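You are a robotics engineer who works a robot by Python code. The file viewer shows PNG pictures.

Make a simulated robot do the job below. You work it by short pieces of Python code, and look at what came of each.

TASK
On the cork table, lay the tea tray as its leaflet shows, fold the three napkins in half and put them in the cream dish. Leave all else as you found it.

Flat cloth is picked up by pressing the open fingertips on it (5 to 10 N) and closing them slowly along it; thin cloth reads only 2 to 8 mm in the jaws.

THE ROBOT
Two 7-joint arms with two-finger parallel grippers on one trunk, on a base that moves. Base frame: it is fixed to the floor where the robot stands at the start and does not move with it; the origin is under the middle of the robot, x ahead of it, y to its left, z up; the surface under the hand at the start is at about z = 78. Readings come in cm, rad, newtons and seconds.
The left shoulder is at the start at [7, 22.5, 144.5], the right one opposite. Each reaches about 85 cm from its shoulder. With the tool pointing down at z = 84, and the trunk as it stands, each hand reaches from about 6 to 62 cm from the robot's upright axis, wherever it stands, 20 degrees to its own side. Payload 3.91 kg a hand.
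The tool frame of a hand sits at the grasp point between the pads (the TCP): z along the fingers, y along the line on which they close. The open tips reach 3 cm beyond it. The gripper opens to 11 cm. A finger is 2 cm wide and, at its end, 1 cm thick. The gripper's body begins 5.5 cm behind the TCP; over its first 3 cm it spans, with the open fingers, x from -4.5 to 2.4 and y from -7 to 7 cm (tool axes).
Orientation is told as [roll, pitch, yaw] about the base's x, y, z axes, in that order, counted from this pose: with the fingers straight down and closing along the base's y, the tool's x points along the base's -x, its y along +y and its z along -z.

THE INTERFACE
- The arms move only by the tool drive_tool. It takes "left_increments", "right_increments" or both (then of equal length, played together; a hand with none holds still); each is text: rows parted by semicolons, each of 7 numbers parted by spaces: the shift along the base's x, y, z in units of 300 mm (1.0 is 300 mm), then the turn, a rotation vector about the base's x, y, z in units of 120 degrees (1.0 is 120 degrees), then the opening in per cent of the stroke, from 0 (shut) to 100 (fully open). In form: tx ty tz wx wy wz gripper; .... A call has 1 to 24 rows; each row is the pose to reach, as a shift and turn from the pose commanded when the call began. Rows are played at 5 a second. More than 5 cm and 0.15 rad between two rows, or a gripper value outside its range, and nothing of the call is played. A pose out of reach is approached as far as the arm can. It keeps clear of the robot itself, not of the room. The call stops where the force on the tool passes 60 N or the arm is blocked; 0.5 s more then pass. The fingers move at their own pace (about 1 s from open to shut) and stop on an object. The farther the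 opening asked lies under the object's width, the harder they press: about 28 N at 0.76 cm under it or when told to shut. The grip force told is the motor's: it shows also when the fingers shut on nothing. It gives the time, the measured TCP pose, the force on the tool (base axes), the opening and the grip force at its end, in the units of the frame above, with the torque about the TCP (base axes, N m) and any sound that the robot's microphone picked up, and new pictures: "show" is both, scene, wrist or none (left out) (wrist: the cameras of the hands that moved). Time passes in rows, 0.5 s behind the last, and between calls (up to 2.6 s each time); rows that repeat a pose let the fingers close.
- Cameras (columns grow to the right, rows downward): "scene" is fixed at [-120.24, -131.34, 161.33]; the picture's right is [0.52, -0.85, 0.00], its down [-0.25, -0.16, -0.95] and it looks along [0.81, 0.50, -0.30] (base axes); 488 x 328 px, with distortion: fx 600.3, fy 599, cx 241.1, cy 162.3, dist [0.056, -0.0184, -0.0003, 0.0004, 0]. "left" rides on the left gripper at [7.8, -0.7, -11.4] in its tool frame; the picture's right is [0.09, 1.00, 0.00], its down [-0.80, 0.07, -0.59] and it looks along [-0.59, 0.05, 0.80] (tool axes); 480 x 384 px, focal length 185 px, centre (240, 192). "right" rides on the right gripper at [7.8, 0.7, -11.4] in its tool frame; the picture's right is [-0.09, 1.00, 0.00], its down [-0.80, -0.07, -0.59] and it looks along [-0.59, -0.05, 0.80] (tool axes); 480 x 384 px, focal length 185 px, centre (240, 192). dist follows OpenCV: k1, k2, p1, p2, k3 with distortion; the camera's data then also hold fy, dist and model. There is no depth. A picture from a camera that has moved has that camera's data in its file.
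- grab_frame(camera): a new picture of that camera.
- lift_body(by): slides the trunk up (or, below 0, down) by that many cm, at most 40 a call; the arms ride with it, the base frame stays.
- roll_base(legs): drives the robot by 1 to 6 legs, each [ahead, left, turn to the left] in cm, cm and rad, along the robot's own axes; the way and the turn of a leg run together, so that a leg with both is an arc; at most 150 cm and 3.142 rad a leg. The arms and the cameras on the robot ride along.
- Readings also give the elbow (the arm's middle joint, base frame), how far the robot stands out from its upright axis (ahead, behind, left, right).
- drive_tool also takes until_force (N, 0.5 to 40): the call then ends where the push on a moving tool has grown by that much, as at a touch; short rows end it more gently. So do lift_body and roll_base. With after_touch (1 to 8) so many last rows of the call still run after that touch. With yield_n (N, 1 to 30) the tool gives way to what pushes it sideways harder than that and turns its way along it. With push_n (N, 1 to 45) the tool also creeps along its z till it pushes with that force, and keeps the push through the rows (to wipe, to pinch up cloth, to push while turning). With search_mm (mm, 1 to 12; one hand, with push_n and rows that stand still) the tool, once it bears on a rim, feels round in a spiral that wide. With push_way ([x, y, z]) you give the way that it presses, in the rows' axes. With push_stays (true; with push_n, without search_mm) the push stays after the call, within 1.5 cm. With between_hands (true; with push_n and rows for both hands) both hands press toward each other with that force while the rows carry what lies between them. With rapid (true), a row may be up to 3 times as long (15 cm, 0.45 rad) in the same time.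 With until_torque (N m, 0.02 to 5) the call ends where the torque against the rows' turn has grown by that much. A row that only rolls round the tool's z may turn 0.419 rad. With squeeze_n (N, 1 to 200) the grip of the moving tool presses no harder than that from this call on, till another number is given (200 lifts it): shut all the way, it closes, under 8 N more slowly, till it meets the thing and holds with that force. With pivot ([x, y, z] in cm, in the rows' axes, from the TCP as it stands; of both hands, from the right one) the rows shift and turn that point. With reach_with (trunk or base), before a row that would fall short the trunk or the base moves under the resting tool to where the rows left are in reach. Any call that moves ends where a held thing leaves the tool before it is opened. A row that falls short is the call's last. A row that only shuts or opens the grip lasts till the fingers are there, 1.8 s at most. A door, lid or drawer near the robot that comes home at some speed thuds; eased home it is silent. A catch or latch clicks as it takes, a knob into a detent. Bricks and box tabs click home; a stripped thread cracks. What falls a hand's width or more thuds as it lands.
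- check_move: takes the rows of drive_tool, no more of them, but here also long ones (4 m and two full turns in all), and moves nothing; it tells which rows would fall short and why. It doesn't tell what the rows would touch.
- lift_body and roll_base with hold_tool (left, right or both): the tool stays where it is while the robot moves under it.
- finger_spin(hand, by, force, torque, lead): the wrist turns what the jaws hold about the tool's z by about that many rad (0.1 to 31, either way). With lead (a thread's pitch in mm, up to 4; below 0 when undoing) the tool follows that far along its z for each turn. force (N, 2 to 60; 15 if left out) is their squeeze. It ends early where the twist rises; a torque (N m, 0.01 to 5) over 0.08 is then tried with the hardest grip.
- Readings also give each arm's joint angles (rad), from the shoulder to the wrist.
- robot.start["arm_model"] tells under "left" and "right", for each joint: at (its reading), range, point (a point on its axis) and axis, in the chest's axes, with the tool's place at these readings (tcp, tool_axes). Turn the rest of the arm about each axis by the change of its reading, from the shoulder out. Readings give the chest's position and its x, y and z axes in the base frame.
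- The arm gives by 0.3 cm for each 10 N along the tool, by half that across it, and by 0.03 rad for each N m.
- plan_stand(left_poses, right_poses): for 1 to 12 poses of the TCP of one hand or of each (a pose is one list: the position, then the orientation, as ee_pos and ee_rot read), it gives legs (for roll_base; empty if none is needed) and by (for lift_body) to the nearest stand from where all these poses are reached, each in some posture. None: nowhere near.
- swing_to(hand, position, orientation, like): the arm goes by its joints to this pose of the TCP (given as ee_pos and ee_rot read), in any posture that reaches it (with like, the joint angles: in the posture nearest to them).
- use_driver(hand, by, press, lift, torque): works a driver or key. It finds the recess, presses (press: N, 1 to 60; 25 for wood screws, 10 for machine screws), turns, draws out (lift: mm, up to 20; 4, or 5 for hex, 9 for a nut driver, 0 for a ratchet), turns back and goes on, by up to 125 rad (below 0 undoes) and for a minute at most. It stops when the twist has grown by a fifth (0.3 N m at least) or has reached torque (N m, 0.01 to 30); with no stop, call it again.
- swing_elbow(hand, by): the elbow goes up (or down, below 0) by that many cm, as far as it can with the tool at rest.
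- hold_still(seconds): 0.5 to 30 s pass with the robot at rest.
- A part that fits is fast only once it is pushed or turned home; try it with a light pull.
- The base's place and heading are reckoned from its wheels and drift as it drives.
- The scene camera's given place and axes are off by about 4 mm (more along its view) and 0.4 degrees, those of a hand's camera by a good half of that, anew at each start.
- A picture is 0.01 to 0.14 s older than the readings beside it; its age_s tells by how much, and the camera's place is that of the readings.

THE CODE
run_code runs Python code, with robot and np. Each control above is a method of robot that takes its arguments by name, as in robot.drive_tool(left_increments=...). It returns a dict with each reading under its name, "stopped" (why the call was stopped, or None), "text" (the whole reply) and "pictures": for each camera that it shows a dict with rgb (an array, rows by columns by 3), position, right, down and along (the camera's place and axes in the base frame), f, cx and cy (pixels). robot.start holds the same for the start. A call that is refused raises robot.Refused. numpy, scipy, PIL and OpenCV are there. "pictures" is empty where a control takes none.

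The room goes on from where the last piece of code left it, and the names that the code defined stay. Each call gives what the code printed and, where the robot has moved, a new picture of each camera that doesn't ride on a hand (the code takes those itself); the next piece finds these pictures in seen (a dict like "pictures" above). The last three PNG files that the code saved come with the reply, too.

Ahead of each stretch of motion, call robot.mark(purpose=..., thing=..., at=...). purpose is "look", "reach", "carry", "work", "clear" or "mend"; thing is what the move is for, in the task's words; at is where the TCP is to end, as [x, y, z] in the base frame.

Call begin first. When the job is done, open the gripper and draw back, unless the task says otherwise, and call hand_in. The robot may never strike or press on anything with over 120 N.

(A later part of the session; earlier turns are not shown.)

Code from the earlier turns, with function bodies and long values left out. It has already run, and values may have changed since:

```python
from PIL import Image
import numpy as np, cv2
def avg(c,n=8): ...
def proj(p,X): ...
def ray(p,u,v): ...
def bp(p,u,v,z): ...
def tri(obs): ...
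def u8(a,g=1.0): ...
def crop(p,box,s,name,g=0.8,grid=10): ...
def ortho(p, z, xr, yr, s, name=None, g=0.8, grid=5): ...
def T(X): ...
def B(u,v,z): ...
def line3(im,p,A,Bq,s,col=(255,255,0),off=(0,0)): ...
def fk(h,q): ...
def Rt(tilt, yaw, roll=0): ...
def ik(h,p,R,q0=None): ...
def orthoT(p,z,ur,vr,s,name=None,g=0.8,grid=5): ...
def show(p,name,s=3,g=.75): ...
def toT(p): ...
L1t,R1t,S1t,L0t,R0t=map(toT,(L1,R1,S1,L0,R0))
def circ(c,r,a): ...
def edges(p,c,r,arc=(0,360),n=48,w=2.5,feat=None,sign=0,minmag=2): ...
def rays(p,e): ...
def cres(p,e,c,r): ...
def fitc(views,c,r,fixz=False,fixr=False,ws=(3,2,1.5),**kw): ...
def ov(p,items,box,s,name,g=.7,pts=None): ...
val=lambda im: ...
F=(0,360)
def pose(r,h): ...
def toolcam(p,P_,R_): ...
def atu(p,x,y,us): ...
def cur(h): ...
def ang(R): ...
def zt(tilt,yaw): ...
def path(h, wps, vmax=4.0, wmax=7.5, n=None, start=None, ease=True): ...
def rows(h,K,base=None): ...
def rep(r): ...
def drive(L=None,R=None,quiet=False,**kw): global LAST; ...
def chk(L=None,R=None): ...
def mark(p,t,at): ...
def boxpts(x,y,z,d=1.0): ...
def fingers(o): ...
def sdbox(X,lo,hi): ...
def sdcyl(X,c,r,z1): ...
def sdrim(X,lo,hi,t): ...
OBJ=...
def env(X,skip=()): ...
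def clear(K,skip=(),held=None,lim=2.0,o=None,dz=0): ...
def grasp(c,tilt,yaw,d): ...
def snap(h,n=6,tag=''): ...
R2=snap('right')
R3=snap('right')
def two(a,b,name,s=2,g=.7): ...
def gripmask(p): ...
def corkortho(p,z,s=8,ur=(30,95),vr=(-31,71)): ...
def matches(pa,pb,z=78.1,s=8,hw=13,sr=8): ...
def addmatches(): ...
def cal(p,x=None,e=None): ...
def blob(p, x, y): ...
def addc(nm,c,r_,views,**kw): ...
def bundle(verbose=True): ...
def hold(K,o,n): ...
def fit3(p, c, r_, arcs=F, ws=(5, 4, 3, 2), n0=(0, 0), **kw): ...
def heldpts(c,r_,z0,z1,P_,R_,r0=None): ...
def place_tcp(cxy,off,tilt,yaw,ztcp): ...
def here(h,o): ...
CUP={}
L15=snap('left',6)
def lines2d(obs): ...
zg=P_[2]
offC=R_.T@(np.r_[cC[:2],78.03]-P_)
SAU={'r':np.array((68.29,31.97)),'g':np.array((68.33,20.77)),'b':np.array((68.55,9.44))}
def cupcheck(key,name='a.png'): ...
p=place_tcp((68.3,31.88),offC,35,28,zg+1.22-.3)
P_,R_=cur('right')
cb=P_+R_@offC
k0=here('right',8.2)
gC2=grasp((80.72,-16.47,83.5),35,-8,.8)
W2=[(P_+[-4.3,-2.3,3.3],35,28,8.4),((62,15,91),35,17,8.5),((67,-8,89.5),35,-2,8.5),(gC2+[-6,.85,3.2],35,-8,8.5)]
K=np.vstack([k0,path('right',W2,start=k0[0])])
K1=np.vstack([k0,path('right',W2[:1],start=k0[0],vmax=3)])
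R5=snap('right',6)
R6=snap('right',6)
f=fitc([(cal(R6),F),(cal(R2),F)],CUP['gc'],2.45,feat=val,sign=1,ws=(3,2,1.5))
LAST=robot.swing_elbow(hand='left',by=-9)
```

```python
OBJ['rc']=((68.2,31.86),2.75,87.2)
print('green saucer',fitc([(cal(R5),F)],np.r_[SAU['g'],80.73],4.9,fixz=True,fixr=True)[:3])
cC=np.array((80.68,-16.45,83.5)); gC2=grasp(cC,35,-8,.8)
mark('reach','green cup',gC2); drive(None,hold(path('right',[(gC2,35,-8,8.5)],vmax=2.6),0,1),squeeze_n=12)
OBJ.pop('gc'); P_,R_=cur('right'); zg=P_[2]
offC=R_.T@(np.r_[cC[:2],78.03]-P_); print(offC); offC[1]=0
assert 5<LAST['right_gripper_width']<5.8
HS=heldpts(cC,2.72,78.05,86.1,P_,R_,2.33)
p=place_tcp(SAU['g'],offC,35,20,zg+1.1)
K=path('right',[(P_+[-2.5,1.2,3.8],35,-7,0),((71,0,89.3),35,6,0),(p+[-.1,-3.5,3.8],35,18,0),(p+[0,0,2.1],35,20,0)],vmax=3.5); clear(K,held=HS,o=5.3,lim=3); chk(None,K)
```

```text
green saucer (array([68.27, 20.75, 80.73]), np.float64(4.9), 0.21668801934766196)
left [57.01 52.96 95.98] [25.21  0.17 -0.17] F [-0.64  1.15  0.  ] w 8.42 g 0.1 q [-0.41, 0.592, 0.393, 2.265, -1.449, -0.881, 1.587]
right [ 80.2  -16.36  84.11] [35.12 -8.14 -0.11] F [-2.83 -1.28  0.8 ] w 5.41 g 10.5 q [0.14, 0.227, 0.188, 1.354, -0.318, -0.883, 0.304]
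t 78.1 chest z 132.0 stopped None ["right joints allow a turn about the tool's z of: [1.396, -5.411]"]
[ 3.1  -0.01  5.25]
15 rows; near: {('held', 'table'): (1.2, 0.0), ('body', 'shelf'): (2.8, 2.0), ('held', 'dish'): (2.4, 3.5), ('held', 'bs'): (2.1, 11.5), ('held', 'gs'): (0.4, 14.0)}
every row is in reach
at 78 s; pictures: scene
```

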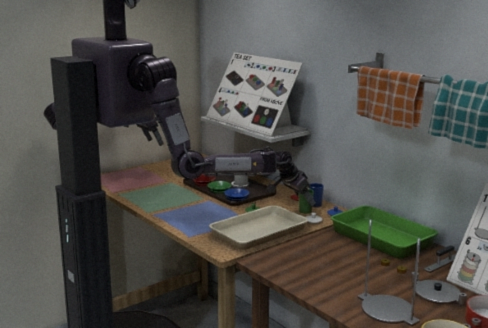

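```python
SAU['g']=np.array((68.28,20.75))
mark('carry','green cup to the green saucer',p); drive(None,K)
sc,cbm=cupcheck('g')
```

```text
left [57.   53.04 95.94] [25.21  0.17 -0.17] F [-1.81  0.28  0.8 ] w 8.42 g 0.1 q [-0.407, 0.593, 0.391, 2.265, -1.45, -0.883, 1.588]
right [67.95 20.71 87.32] [35.12 20.05  0.11] F [-2.2  -1.25  0.4 ] w 5.41 g 10.8 q [0.026, 0.211, -0.73, 1.758, 0.159, -1.065, 0.286]
t 81.5 chest z 132.0 stopped None ["right joints allow a turn about the tool's z of: [1.047, -5.76]"]
saucer (array([68.3 , 20.74, 80.73]), np.float64(4.9), 0.18159876228400024)
cup bottom (array([68.43, 20.89, 81.24]), np.float64(2.33), 0.3607425570613254) [68.41 20.89 81.24]
at 82 s; pictures: scene, a.png
```

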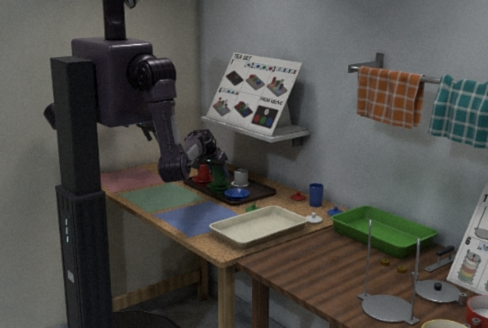

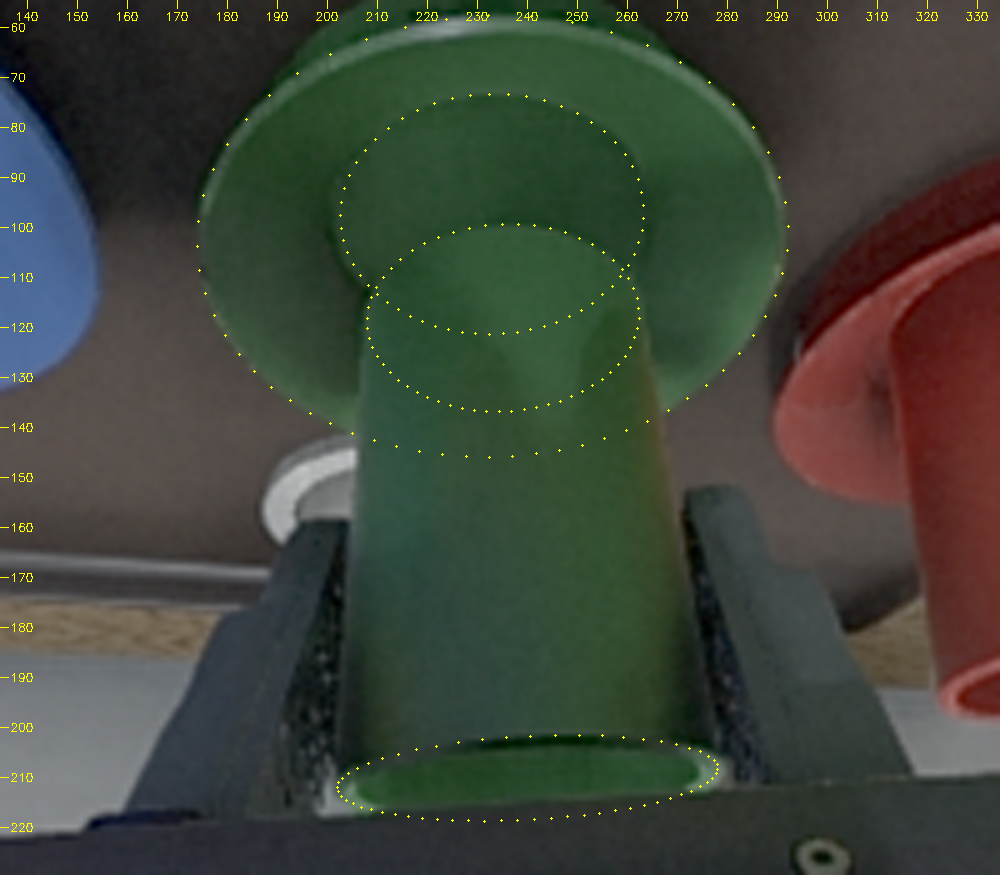

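```python
p=place_tcp((68.31,20.74),offC,35,20,zg+1.1-.15)
mark('carry','green cup onto the green saucer',p); drive(None,path('right',[(p,35,20,0)],vmax=1.0),until_force=5)
P_,R_=cur('right'); cb=P_+R_@offC; print(cb)
assert cb[2]<79.25
OBJ['gc']=(cb[:2],2.75,87.2)
k0=here('right',8.0)
gC3=grasp((88.45,-14.22,83.5),35,-10,.8)
W2=[(P_+[-4.5,-1.65,3.3],35,20,8.3),((63.5,8,91),35,10,8.5),((72,-10,89.5),35,-6,8.5),(gC3+[-6,1.05,3.2],35,-10,8.5)]
K=np.vstack([k0,path('right',W2,start=k0[0])]); clear(K,lim=3); chk(None,K)
K3=path('right',[(gC3,35,-10,8.5)],start=K[-1]); clear(K3,lim=3); chk(None,np.vstack([K,K3]))
```

```text
left [57.   53.05 95.95] [25.32  0.28 -0.17] F [-1.59  0.26  0.7 ] w 8.42 g 0.0 q [-0.407, 0.593, 0.391, 2.264, -1.449, -0.881, 1.588]
right [67.79 20.55 85.16] [35.12 19.59  0.  ] F [-0.37  0.71  3.2 ] w 5.41 g 10.5 q [0.021, 0.211, -0.74, 1.703, 0.173, -1.009, 0.293]
t 82.8 chest z 132.01 stopped None ["right joints allow a turn about the tool's z of: [1.047, -5.76]"]
[68.25 20.72 79.08]
15 rows; near: {('fing', 'bs'): (2.4, 0.0), ('fing', 'gs'): (1.3, 0.0), ('fing', 'rs'): (2.1, 0.0), ('fing', 'rc'): (2.9, 0.0), ('fing', 'gc'): (0.9, 1.0), ('body', 'gc'): (2.6, 0.0), ('body', 'shelf'): (1.7, 11.5)}
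every row is in reach
3 rows; near: {('fing', 'bc'): (1.5, 2.0), ('fing', 'rl'): (1.8, 2.0), ('fing', 'wall'): (2.9, 2.0), ('body', 'bc'): (2.6, 2.0)}
every row is in reach
at 83 s; pictures: scene
```

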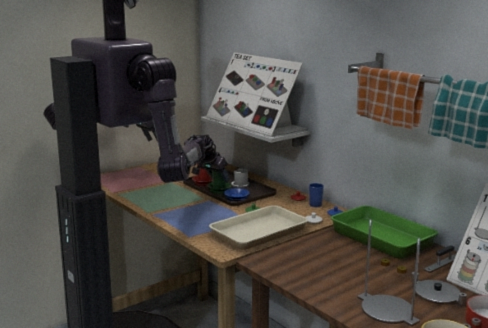

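```python
gC3=grasp((88.45,-14.22,83.5),38,-3,.8)
W2=[(P_+[-4.5,-1.65,3.3],35,20,8.3),((63.5,6,91),36,10,8.5),((71,-12.5,89),38,-1,8.2),(gC3+[-6,.3,2.8],38,-3,8.0)]
K=np.vstack([k0,path('right',W2,start=k0[0])]); clear(K,lim=3.5)
K1=np.vstack([k0,path('right',W2[:1],start=k0[0],vmax=3)])
mark('clear','green cup',K1[-1]); drive(None,K1,quiet=True)
R7=snap('right',6); R7['use']=0
print('green rim',fitc([(cal(R7),F)],(68.3,20.75,87.15),2.45,fixz=True,feat=val,sign=1,ws=(3,2,1.5))[:3])
print('blue saucer',fitc([(cal(R7),F)],np.r_[SAU['b'],80.73],4.9,fixz=True,fixr=True)[:3])
mark('reach','blue cup',gC3); drive(None,path('right',W2[1:]))
R8=snap('right',6); R8['use']=0
f=fitc([(cal(R8),F),(cal(R2),F)],CUP['bc'],2.45,feat=val,sign=1,ws=(3,2,1.5)); print(f[:3])
two(R7,R8,'a.png')
```

```text
16 rows; near: {('fing', 'bs'): (2.4, 0.0), ('fing', 'gs'): (1.3, 0.0), ('fing', 'rs'): (2.1, 0.0), ('fing', 'rc'): (2.9, 0.0), ('fing', 'gc'): (0.9, 1.0), ('body', 'gc'): (2.6, 0.0), ('fing', 'bc'): (2.8, 15.0)}
green rim (array([68.26, 20.74, 87.15]), np.float64(2.437836904489292), 0.1366846635678931)
blue saucer (array([68.44,  9.5 , 80.73]), np.float64(4.9), 0.1813384389755328)
left [56.98 52.96 95.98] [25.32  0.17 -0.17] F [-1.1   1.51 -0.7 ] w 8.42 g 0.0 q [-0.412, 0.59, 0.393, 2.265, -1.443, -0.883, 1.578]
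right [ 81.99 -14.02  86.9 ] [37.87 -3.15 -0.  ] F [-3.55 -1.65 -0.7 ] w 8.01 g 0.0 q [0.164, 0.304, 0.098, 1.388, -0.421, -0.852, 0.435]
t 88.1 chest z 132.1 stopped None ["right joints allow a turn about the tool's z of: [1.571, -5.236]"]
(array([ 88.48, -14.19,  86.08]), np.float64(2.4659374113676664), 0.12741712020767615)
at 88 s; pictures: scene, a.png
```

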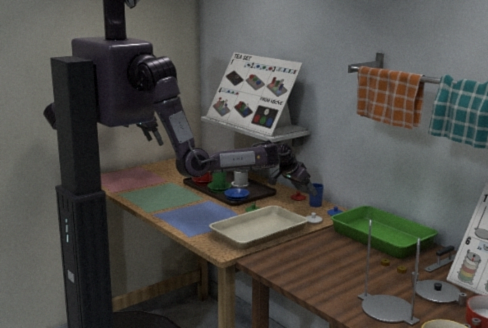

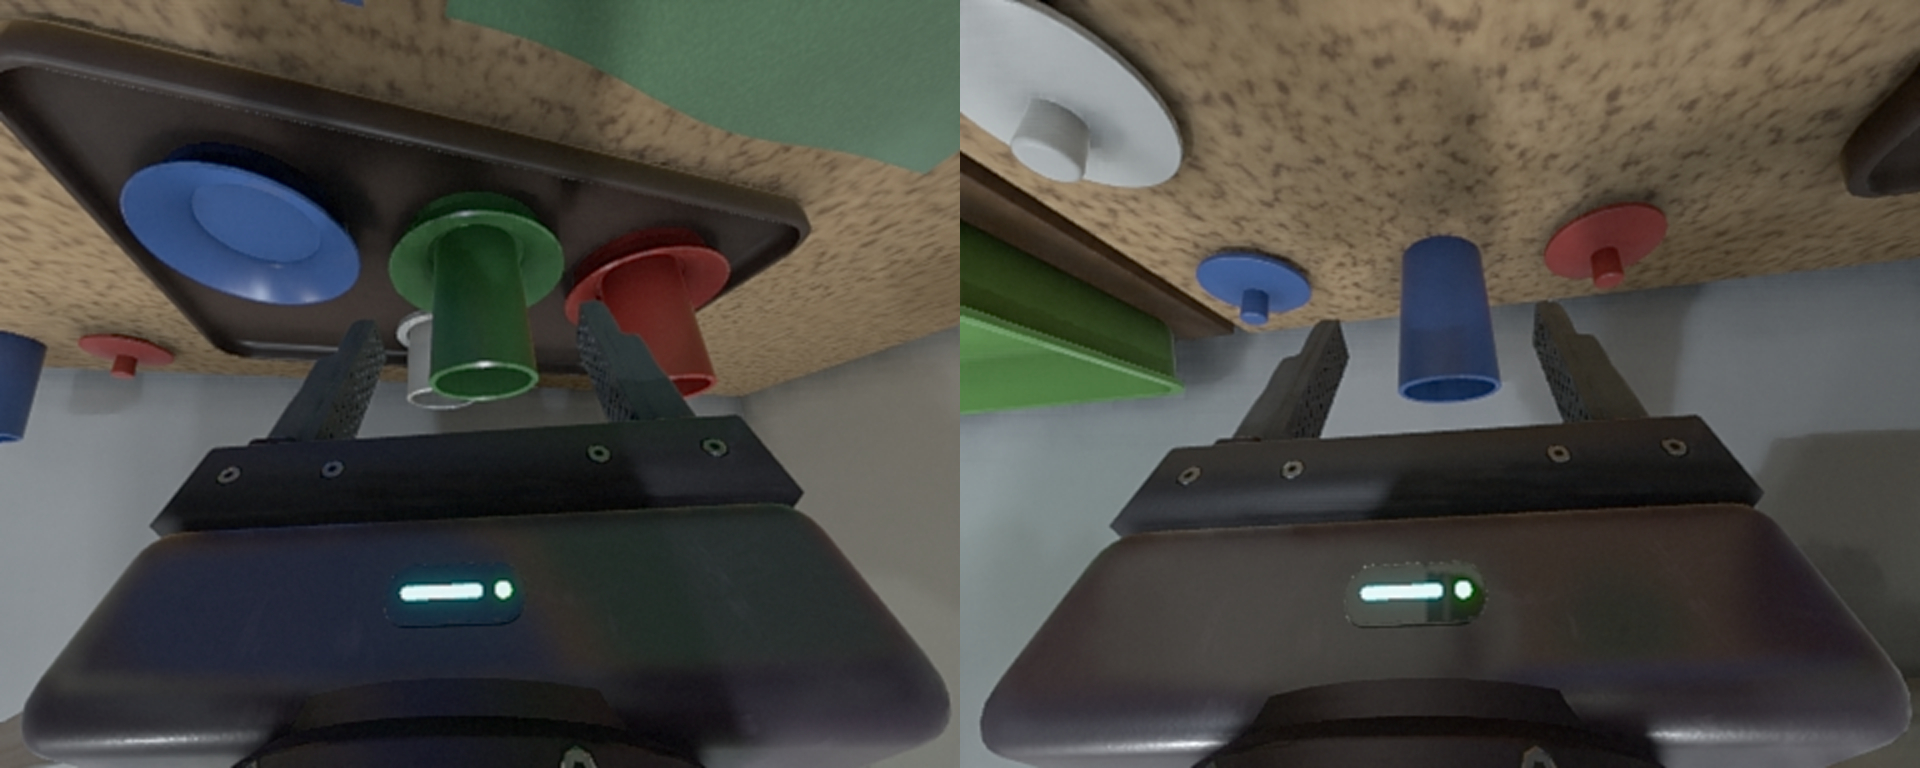

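```python
OBJ['gc']=((68.27,20.74),2.75,87.2); SAU['b']=np.array((68.48,9.48))
cC=np.array((88.48,-14.2,83.5)); gC3=grasp(cC,38,-3,.8)
mark('reach','blue cup',gC3); drive(None,hold(path('right',[(gC3,38,-3,8.0)],vmax=2.6),0,1),squeeze_n=12)
OBJ.pop('bc'); P_,R_=cur('right'); zg=P_[2]
offC=R_.T@(np.r_[cC[:2],78.03]-P_); print(offC); offC[1]=0
assert 5<LAST['right_gripper_width']<5.8
HS=heldpts(cC,2.72,78.05,86.1,P_,R_,2.33)
p=place_tcp(SAU['b'],offC,38,10,zg+1.1)
K=path('right',[(P_+[-3.5,0,2.8],38,-3,0),((76,-11.5,88.3),38,0,0),((70.5,-1,89),38,6,0),(p+[0,-2.5,3.6],38,9,0),(p+[0,0,2.1],38,10,0)],vmax=3.5); clear(K,held=HS,o=5.3,lim=3); chk(None,K)
LID={}
for nm,c,r_,vs in[('gl',(65.1,-5,78.7),3.1,[(R1t,F),(R2,(-70,70)),(R3,F)]),('wl',(76.3,-25.1,78.7),3.2,[(R2,F),(R6,F),(R8,(-20,150))]),('bl',(87.4,-25.4,78.7),3.1,[(R2,F),(R8,F)]),('rl',(87.9,-5.3,78.7),3.1,[(R8,F),(R6,F),(L1t,F)])]:
    f=fitc([(cal(a),b) for a,b in vs],c,r_,ws=(4,3,2,1.5)); print(nm,f[:3]); LID[nm]=f[:2]
its=[v for v in LID.values()]+[(v[0]+[0,0,2.4],.7) for v in LID.values()]
Image.fromarray(np.vstack([ov(cal(R8),its,(0,0,180,170),6,None)[:,:],ov(cal(R8),its,(240,90,420,160),6,None)])).save('a.png')
ov(cal(R3),its,(250,45,340,115),10,'b.png')
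```

```text
left [57.01 52.96 95.97] [25.21  0.17 -0.17] F [-1.16  1.38 -0.8 ] w 8.42 g 0.0 q [-0.414, 0.59, 0.394, 2.265, -1.443, -0.883, 1.578]
right [ 87.97 -14.14  84.13] [38.1  -2.64 -0.11] F [-2.53  0.76  4.1 ] w 5.43 g 10.7 q [0.4, 0.293, -0.003, 1.019, -0.33, -0.717, 0.346]
t 92.0 chest z 132.1 stopped None ["right joints allow a turn about the tool's z of: [2.443, -5.411]"]
[ 3.36 -0.03  5.11]
13 rows; near: {('held', 'table'): (1.0, 0.0), ('body', 'shelf'): (2.7, 3.0), ('held', 'dish'): (2.2, 5.0), ('held', 'tray'): (2.7, 9.5), ('held', 'bs'): (0.4, 12.0)}
every row is in reach
gl (array([65.26, -4.96, 78.84]), np.float64(3.0884507035705995), 0.1566182520400738)
wl (array([ 76.53, -24.87,  79.  ]), np.float64(3.0847606166924546), 0.11622609328904393)
bl (array([ 87.45, -25.32,  78.96]), np.float64(3.070894011980327), 0.17872035752718105)
rl (array([87.72, -5.24, 78.89]), np.float64(3.0733928491828646), 0.24164116407772163)
at 92 s; pictures: scene, a.png, b.png
```

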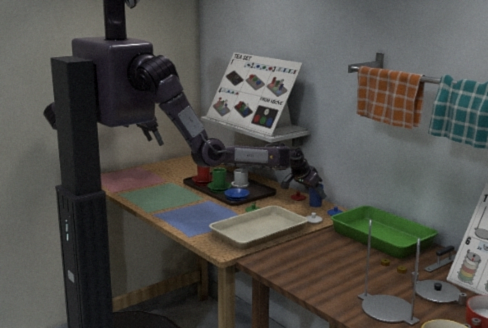

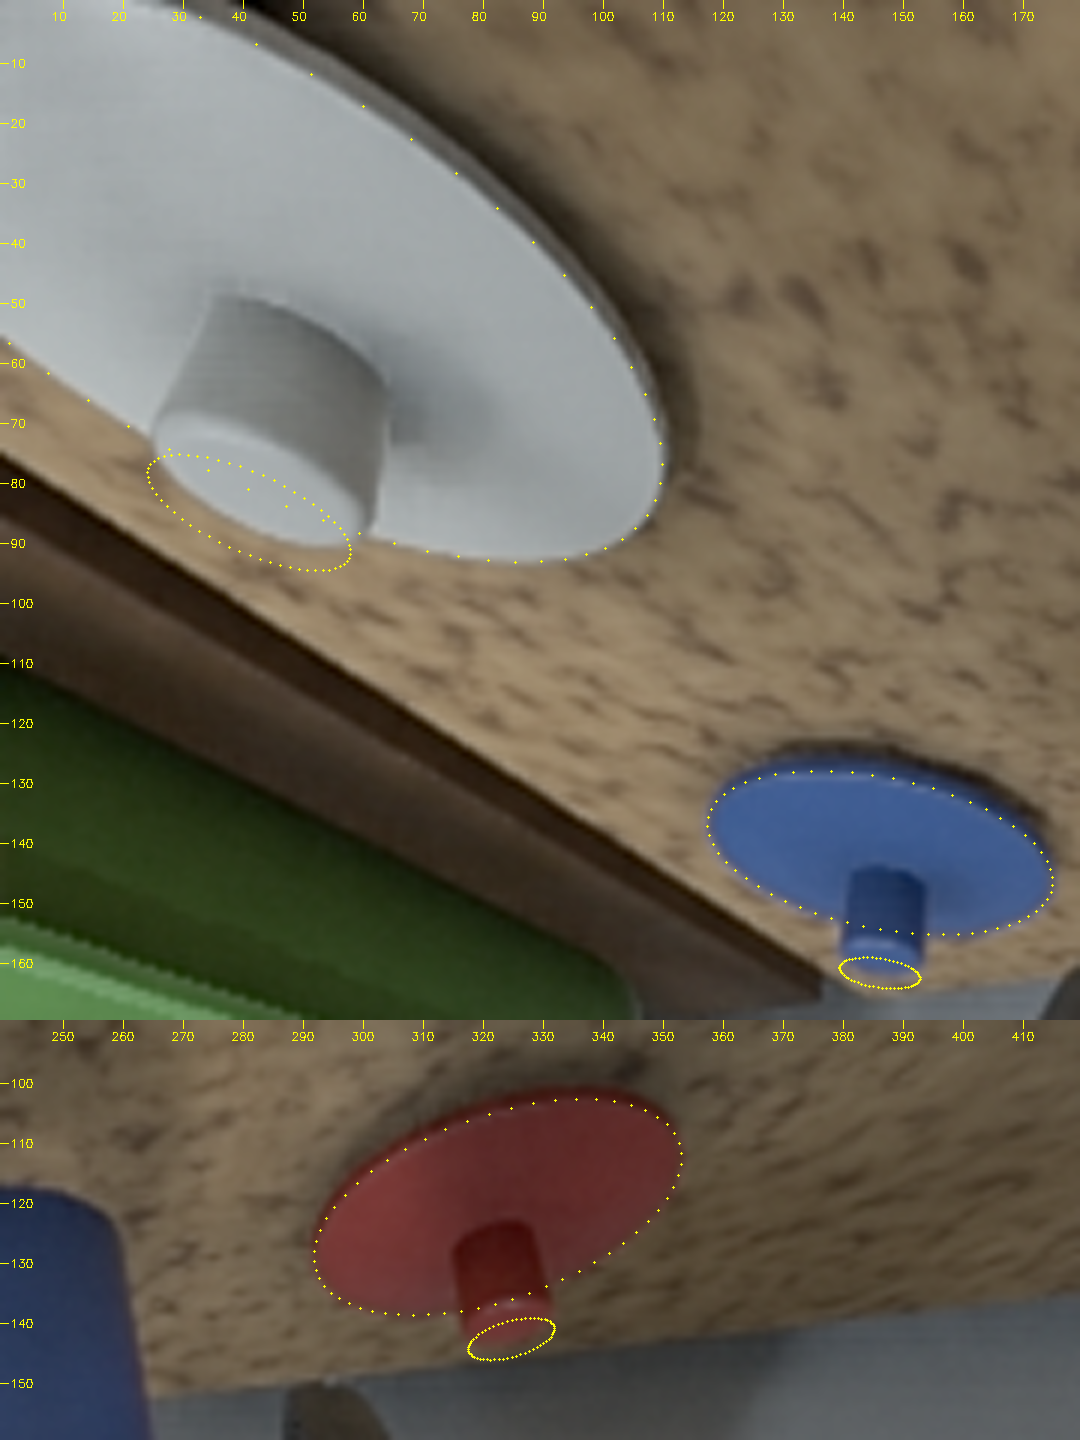

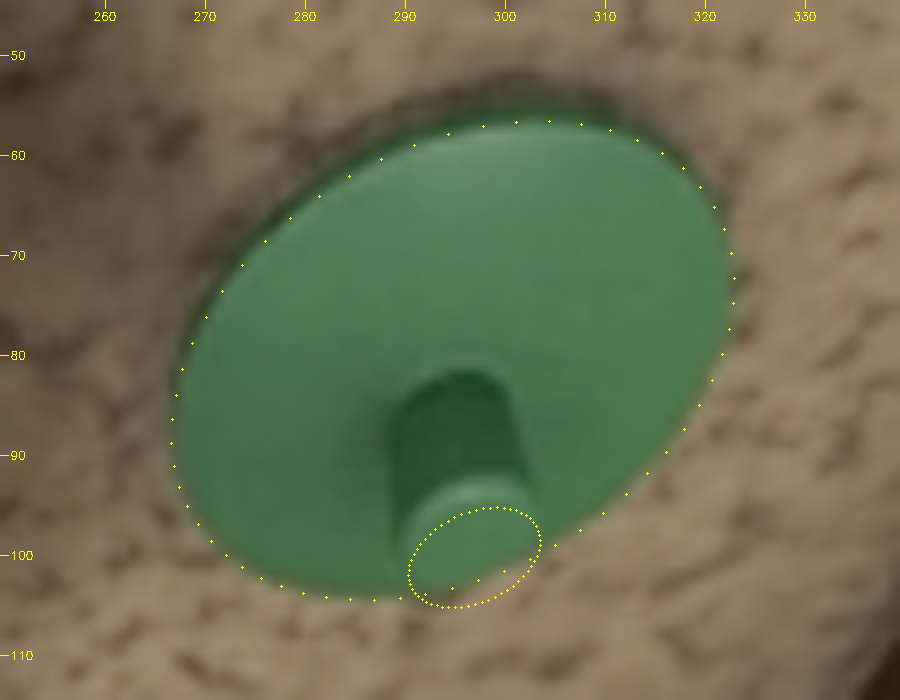

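```python
mark('carry','blue cup to the blue saucer',p); drive(None,K)
sc,cbm=cupcheck('b')
```

```text
left [57.   53.02 95.95] [25.32  0.28 -0.17] F [-1.74  0.95 -1.3 ] w 8.42 g 0.0 q [-0.408, 0.59, 0.391, 2.262, -1.443, -0.883, 1.58]
right [67.98  9.43 87.27] [37.82  9.85  0.23] F [-0.97  0.6   0.9 ] w 5.43 g 10.6 q [-0.169, 0.325, -0.48, 1.894, 0.103, -0.974, 0.335]
t 95.7 chest z 132.1 stopped None ["right joints allow a turn about the tool's z of: [1.222, -5.585]"]
saucer (array([68.49,  9.48, 80.73]), np.float64(4.9), 0.1310910184958634)
cup bottom (array([68.3 ,  9.51, 81.17]), np.float64(2.33), 0.2616193421016696) [68.45  9.53 81.17]
at 96 s; pictures: scene, a.png
```

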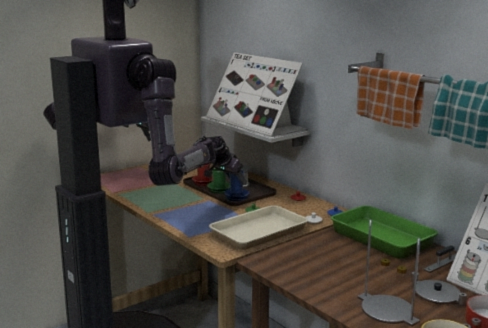

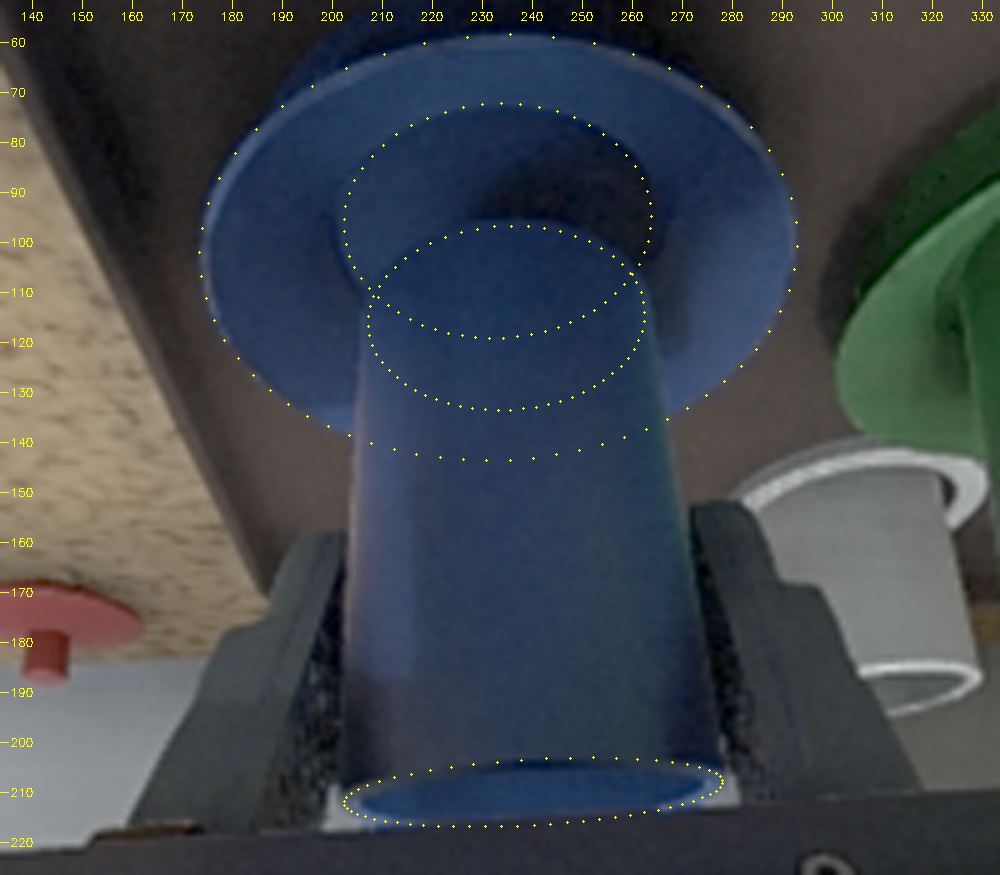

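```python
p=place_tcp((68.53,9.48),offC,38,10,zg+1.1-.15)
mark('carry','blue cup onto the blue saucer',p); drive(None,path('right',[(p,38,10,0)],vmax=1.0),until_force=5)
P_,R_=cur('right'); cb=P_+R_@offC; print(cb)
OBJ['bc']=(cb[:2],2.75,87.2)
ims=[orthoT_(q) for q in ()] if False else None
a=ortho(cal(R1t),82.2,(50,76),(-36,-6),16,None,grid=2); b=ortho(cal(R3),82.2,(50,76),(-36,-6),16,None,grid=2); c=ortho(cal(R2),82.2,(50,76),(-36,-6),16,None,grid=2)
Image.fromarray(np.hstack([a,b,c])).save('a.png')
for k,v in LID.items(): OBJ[k]=(v[0][:2],3.1,79.2)
```

```text
left [57.   53.02 95.97] [25.32  0.17 -0.17] F [-2.52  0.44 -1.1 ] w 8.42 g 0.1 q [-0.407, 0.593, 0.391, 2.264, -1.449, -0.881, 1.587]
right [68.09  9.39 85.21] [38.22 10.08 -0.29] F [-2.12 -0.9   3.9 ] w 5.43 g 11.0 q [-0.155, 0.337, -0.511, 1.834, 0.127, -0.918, 0.346]
t 97.1 chest z 132.02 stopped None ["right joints allow a turn about the tool's z of: [1.222, -5.585]"]
[68.61  9.45 79.11]
at 97 s; pictures: scene, a.png
```

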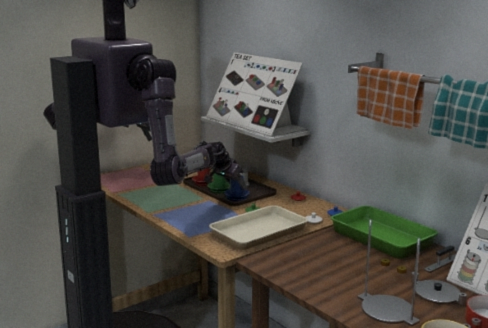

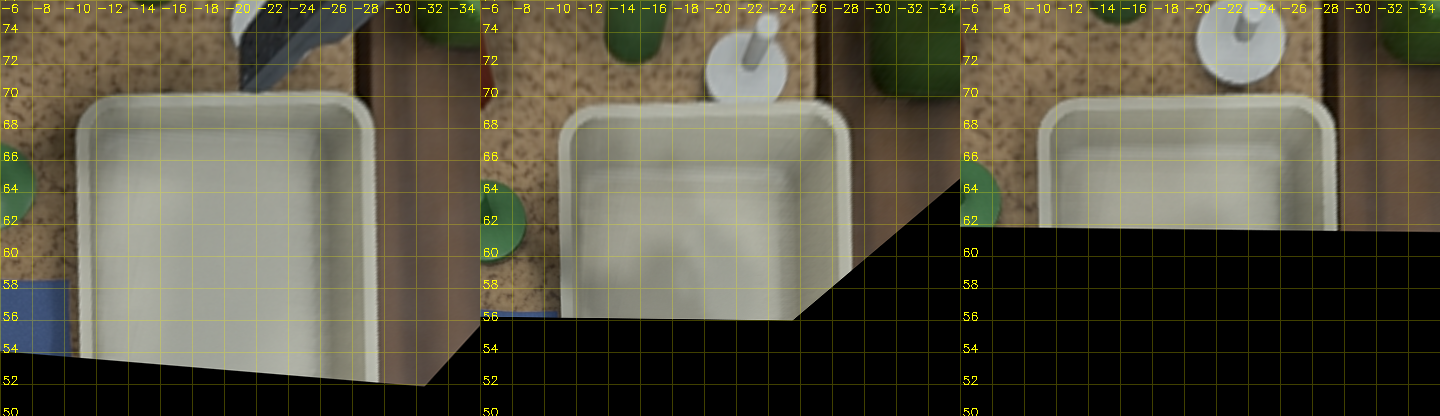

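```python
k0=here('right',8.0)
def lidgrasp(c,tilt,yaw):
    t=np.radians(tilt); e=.55; zc=79.62+e*np.cos(t)+.95*np.sin(t)
    return grasp((c[0],c[1],zc),tilt,yaw,2.95-e)
gL=lidgrasp(LID['wl'][0],44,0)
W2=[(P_+[-4.6,-.8,3.3],38,10,8.3),((64,-5,90.5),40,5,7),((68,-21,88),44,0,5),(gL+[-2.6,0,2.8],44,0,4.0)]
K=np.vstack([k0,path('right',W2,start=k0[0])]); clear(K,lim=3.5); K3=path('right',[(gL,44,0,4)],start=K[-1]); clear(K3,lim=3.5); chk(None,np.vstack([K,K3]))
assert cb[2]<79.25
K1=np.vstack([k0,path('right',W2[:1],start=k0[0],vmax=3)])
mark('clear','blue cup',K1[-1]); drive(None,K1,quiet=True)
R9=snap('right',6); R9['use']=0
print('blue rim',fitc([(cal(R9),F)],(68.55,9.45,87.15),2.45,fixz=True,feat=val,sign=1,ws=(3,2,1.5))[:3])
mark('reach','white lid',gL); drive(None,path('right',W2[1:]))
R10=snap('right',6); R10['use']=0
f=fitc([(cal(R10),F),(cal(R2),F),(cal(R8),(-20,150))],LID['wl'][0],3.08,ws=(3,2,1.5)); print(f[:3])
two(R9,R10,'a.png')
c=LID['wl'][0]; m=proj(cal(R10),c).astype(int); ov(cal(R10),[(c,3.08),((c[0],c[1],81.1),.72),((c[0],c[1],79.45),.72)],(m[0]-60,m[1]-35,m[0]+60,m[1]+55),8,'b.png')
```

```text
14 rows; near: {('fing', 'tray'): (2.6, 0.0), ('fing', 'bs'): (1.4, 0.0), ('fing', 'gs'): (1.9, 0.0), ('fing', 'gc'): (2.8, 0.5), ('fing', 'bc'): (0.7, 3.0), ('body', 'bc'): (2.6, 0.0), ('fing', 'dish'): (1.8, 11.0), ('fing', 'wl'): (2.8, 13.0)}
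1 rows; near: {('fing', 'table'): (1.4, 0.0), ('fing', 'dish'): (2.3, 0.0), ('fing', 'wl'): (0.3, 0.0), ('body', 'dish'): (2.3, 0.0), ('cam', 'dish'): (2.2, 0.0)}
every row is in reach
blue rim (array([68.51,  9.44, 87.15]), np.float64(2.4394992468638392), 0.2027160656595427)
left [56.98 52.91 95.99] [25.32  0.17 -0.17] F [-1.19 -1.94 -1.7 ] w 8.42 g 0.0 q [-0.408, 0.592, 0.391, 2.264, -1.447, -0.881, 1.585]
right [ 72.27 -25.08  85.16] [44.29 -0.12  0.4 ] F [-4.37 -0.89  0.2 ] w 4.24 g 0.1 q [-0.188, 0.583, 0.248, 1.473, -0.586, -0.417, 0.621]
t 102.1 chest z 132.03 stopped None ["right joints allow a turn about the tool's z of: [2.967, -4.363]"]
(array([ 76.55, -24.89,  78.98]), np.float64(3.0858641692602538), 0.12490865255833353)
at 102 s; pictures: scene, a.png, b.png
```

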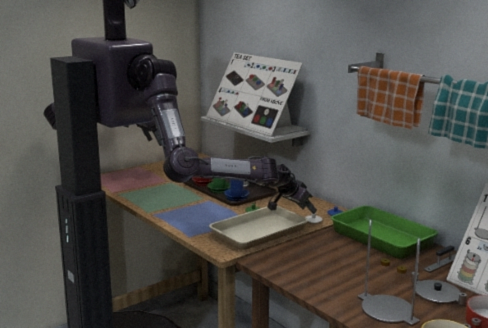

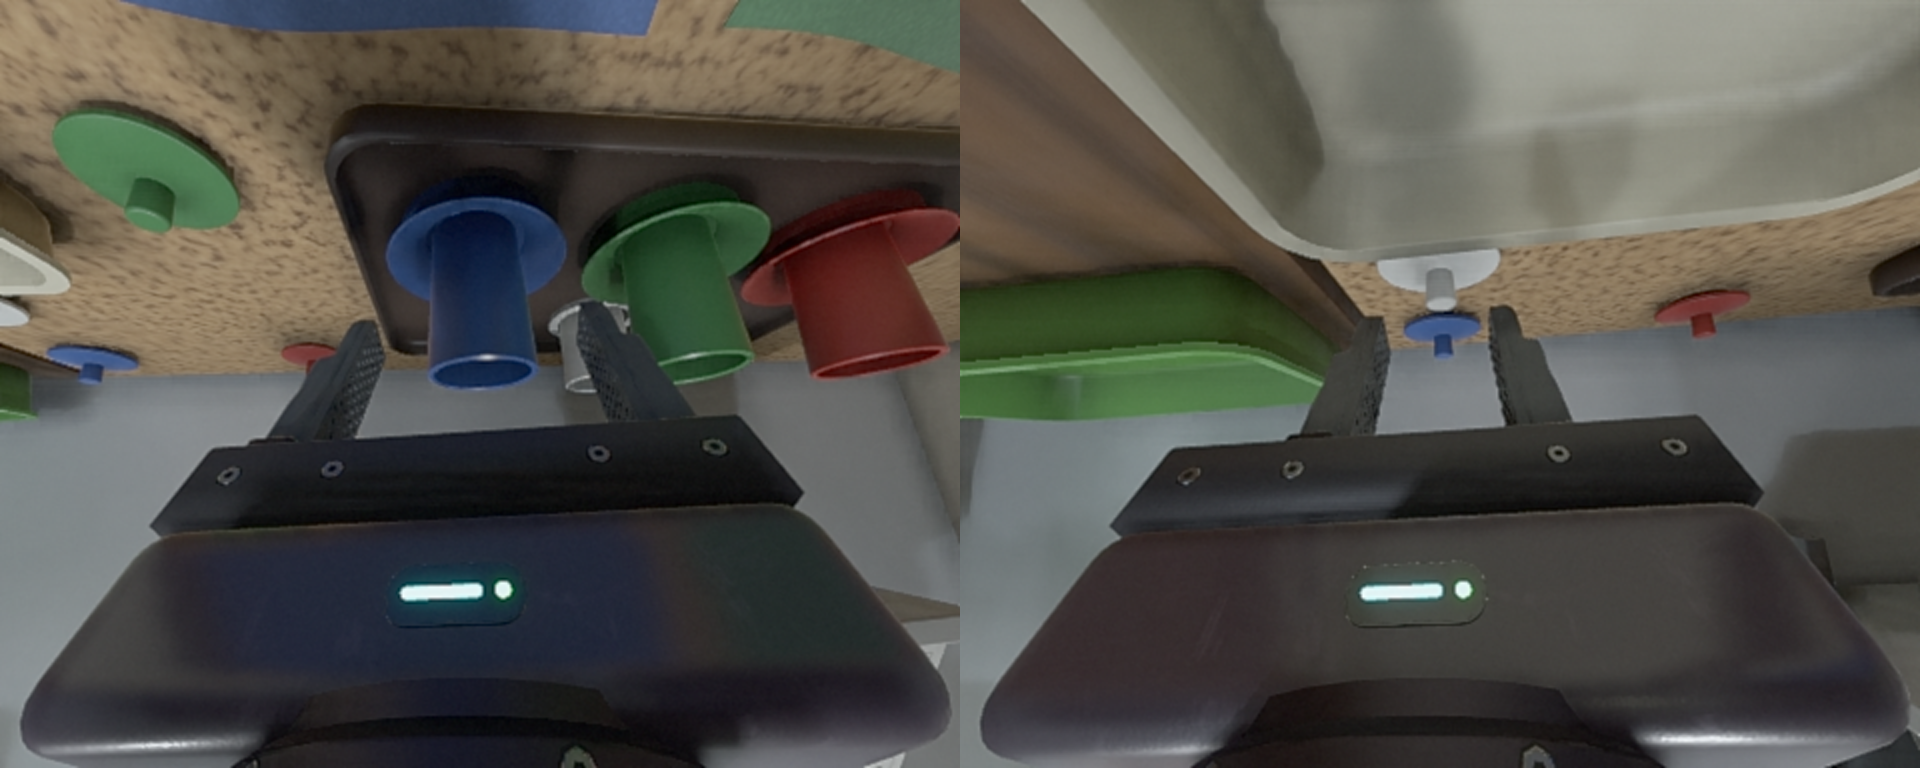

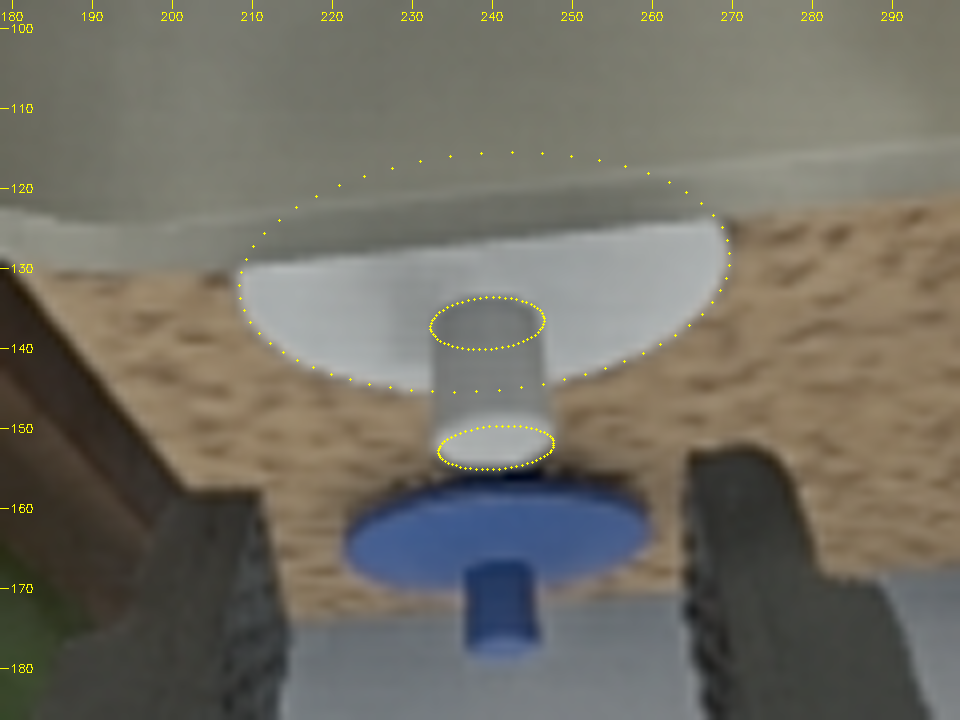

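```python
OBJ['bc']=((68.52,9.44),2.75,87.2)
cL=np.array((76.55,-24.89,78.97)); gL=lidgrasp(cL,44,0)
mark('reach','white lid',gL); drive(None,hold(path('right',[(gL,44,0,4.0)],vmax=1.8),0,1),squeeze_n=15)
OBJ.pop('wl'); P_,R_=cur('right'); zg=P_[2]
offL=R_.T@(cL-P_); print(offL); offL[1]=0
def lidpts(c,P_,R_): return np.vstack([heldpts(c,3.08,78.65,79,P_,R_),heldpts(c,2.2,78.03,78.6,P_,R_)])
HS=lidpts(cL,P_,R_)
q=snap('right',4); q['use']=0; c=P_+R_@offL; m=proj(cal(q),c).astype(int); ov(cal(q),[(c,3.08),((c[0],c[1],81.1),.72),((c[0],c[1],79.45),.72)],(m[0]-60,m[1]-35,m[0]+60,m[1]+55),8,'b.png')
print('pot',fitc([(cal(R5),(100,330)),(cal(R7),(200,330)),(cal(L15),F)],(79.24,20.78,84.9),2.5,feat=val,sign=1,ws=(2,1.5,1.5))[:3])
p=place_tcp((79.24,20.78),offL,44,2,zg+6.25)
K=path('right',[(P_+[0,.5,3.2],44,0,0),((75,-12,89.3),44,0,0),((76.3,5,90.2),44,1,0),(p+[0,0,1.45],44,2,0)],vmax=3.6); clear(K,held=HS,o=1.4,lim=3.5); clear([np.r_[p,44,2,3,0]],lim=3.5); chk(None,K)
```

```text
left [57.   52.92 95.99] [25.32  0.17 -0.17] F [-0.41 -0.05 -1.7 ] w 8.42 g 0.0 q [-0.408, 0.592, 0.391, 2.264, -1.447, -0.881, 1.585]
right [ 74.87 -24.73  82.37] [43.89 -0.12 -0.29] F [-2.75 -0.93  0.9 ] w 1.43 g 15.0 q [-0.066, 0.559, 0.154, 1.318, -0.515, -0.398, 0.55]
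t 105.5 chest z 132.03 stopped None ["right joints allow a turn about the tool's z of: [3.142, -4.538]"]
[ 1.14 -0.14  3.62]
pot (array([79.49, 20.6 , 84.61]), np.float64(2.3604726050633986), 0.24674896919391243)
16 rows; near: {('fing', 'table'): (3.0, 0.0), ('fing', 'dish'): (3.4, 0.0), ('held', 'table'): (1.5, 0.0), ('held', 'dish'): (3.2, 0.0), ('body', 'shelf'): (2.1, 15.0), ('held', 'wp'): (0.8, 14.0), ('fing', 'wp'): (2.3, 14.0), ('wrist', 'shelf'): (3.3, 15.0)}
1 rows; near: {('fing', 'wp'): (0.9, 0.0), ('body', 'shelf'): (3.1, 0.0), ('cam', 'gc'): (3.3, 0.0)}
every row is in reach
at 106 s; pictures: scene, b.png
```

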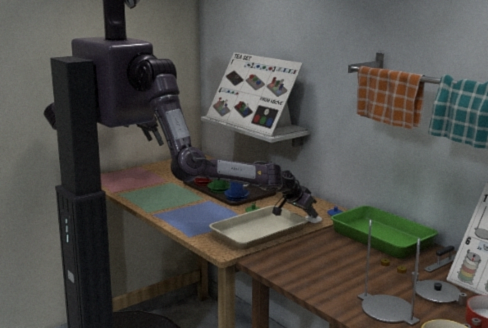

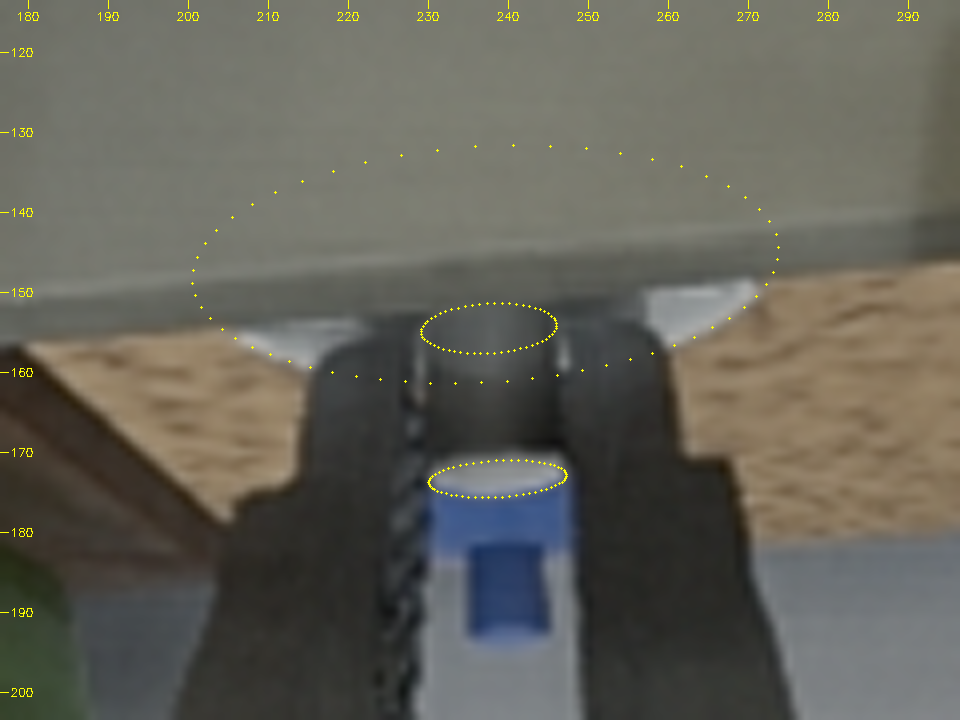

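```python
mark('carry','white lid to the white pot',p); drive(None,K)
R11=snap('right',6); R11['use']=0; P_,R_=cur('right'); c=P_+R_@offL; print(c)
o=fit3(cal(R11),c,3.08,arcs=[(40,320)],ws=(3,2,2)); print(o[:3],R_.T@(o[0]-P_))
m=proj(cal(R11),c).astype(int); ov(cal(R11),[(c,3.08),((79.24,20.78,84.9),2.82)],(m[0]-70,m[1]-50,m[0]+70,m[1]+45),9,'a.png',g=.6)
```

```text
left [57.   53.04 95.94] [25.21  0.28 -0.29] F [-1.76  0.41 -0.6 ] w 8.42 g 0.0 q [-0.41, 0.592, 0.391, 2.265, -1.447, -0.883, 1.583]
right [77.54 20.76 90.07] [44.    2.29 -0.52] F [-2.04 -0.55  0.3 ] w 1.43 g 15.2 q [0.333, 0.147, -0.927, 1.489, 0.513, -1.035, 0.431]
t 109.6 chest z 132.05 stopped None ["right joints allow a turn about the tool's z of: [0.873, -6.109]"]
[79.23 20.8  86.67]
(array([79.04, 20.81, 86.65]), array([-0.31, -3.52]), 0.15) [1.3  0.02 3.51]
at 110 s; pictures: scene, a.png
```

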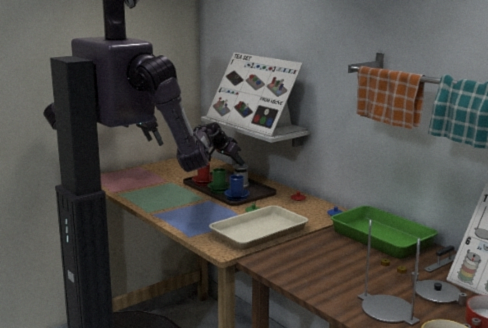

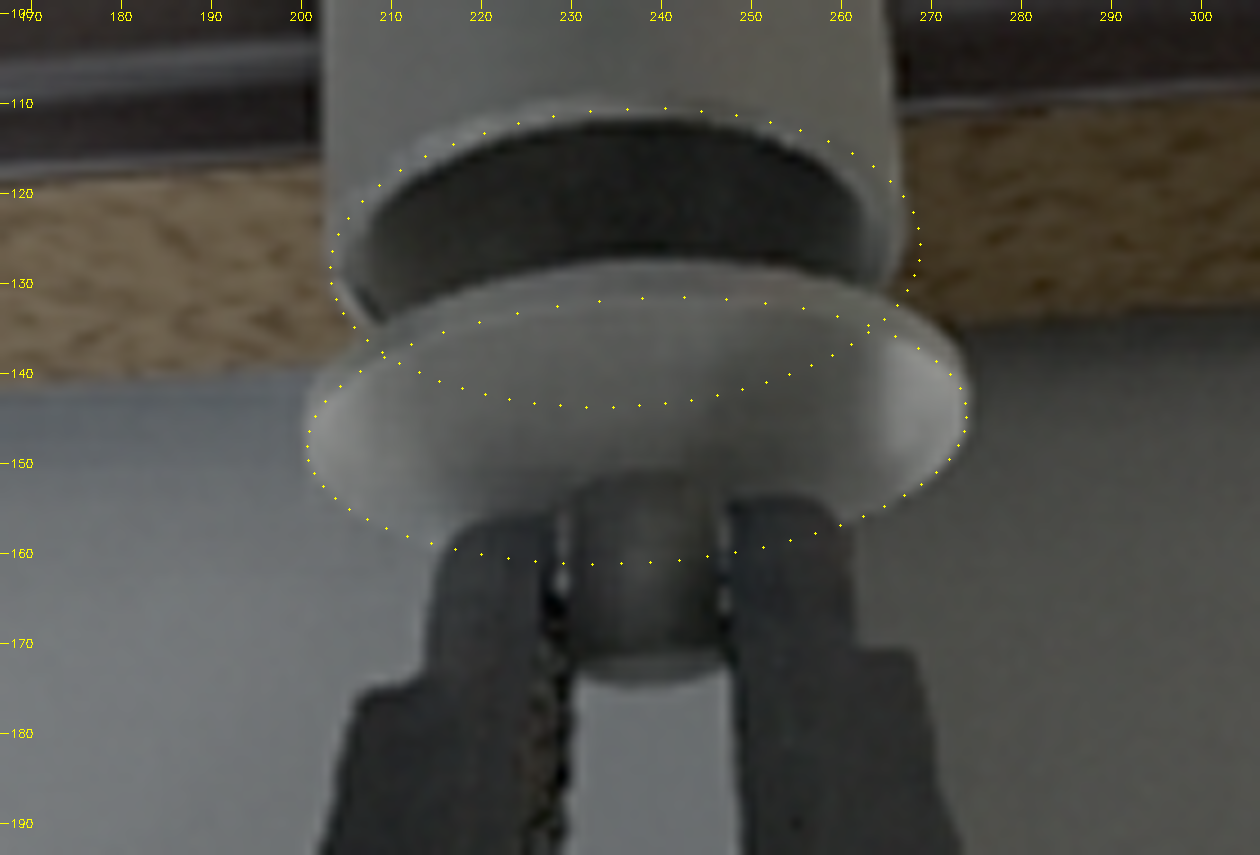

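```python
f=fitc([(cal(R11),(85,275)),(cal(R5),(100,330)),(cal(L15),F)],(79.3,20.7,84.8),2.45,fixr=True,feat=val,sign=1,ws=(2,1.5,1.5)); print(f[:3])
for z in(84.7,84.8,84.9): print(z,fitc([(cal(R11),(85,275))],(79.3,20.7,z),2.45,fixz=True,feat=val,sign=1,ws=(3,2,1.5))[:3])
p=place_tcp((79.32,20.69),offL,44,2,zg+6.25-.3)
mark('carry','white lid onto the white pot',p); drive(None,path('right',[(p,44,2,0)],vmax=.8),until_force=5)
P_,R_=cur('right'); c=P_+R_@offL; print(c)
q=snap('right',4); q['use']=0; ov(cal(q),[(c,3.08),((79.32,20.69,84.8),2.82)],(m[0]-70,m[1]-50,m[0]+70,m[1]+45),9,'a.png',g=.6)
```

```text
(array([79.32, 20.69, 84.68]), np.float64(2.45), 0.2607257825082605)
84.7 (array([79.3 , 20.69, 84.7 ]), np.float64(2.4619970996777902), 0.10567094949644563)
84.8 (array([79.12, 20.69, 84.8 ]), np.float64(2.436194483527389), 0.1218199522761627)
84.9 (array([79.12, 20.7 , 84.9 ]), np.float64(2.569533256308553), 0.25125282113559794)
left [57.   53.04 95.95] [25.32  0.28 -0.17] F [-1.79  0.5  -0.7 ] w 8.42 g 0.2 q [-0.41, 0.592, 0.391, 2.265, -1.447, -0.883, 1.583]
right [77.65 20.58 88.34] [44.    1.66  0.29] F [-1.71 -0.85  0.5 ] w 1.43 g 14.8 q [0.312, 0.134, -0.904, 1.445, 0.482, -0.981, 0.45]
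t 110.8 chest z 132.06 stopped None ["right joints allow a turn about the tool's z of: [0.873, -6.109]"]
[79.34 20.65 84.94]
at 111 s; pictures: scene, a.png
```

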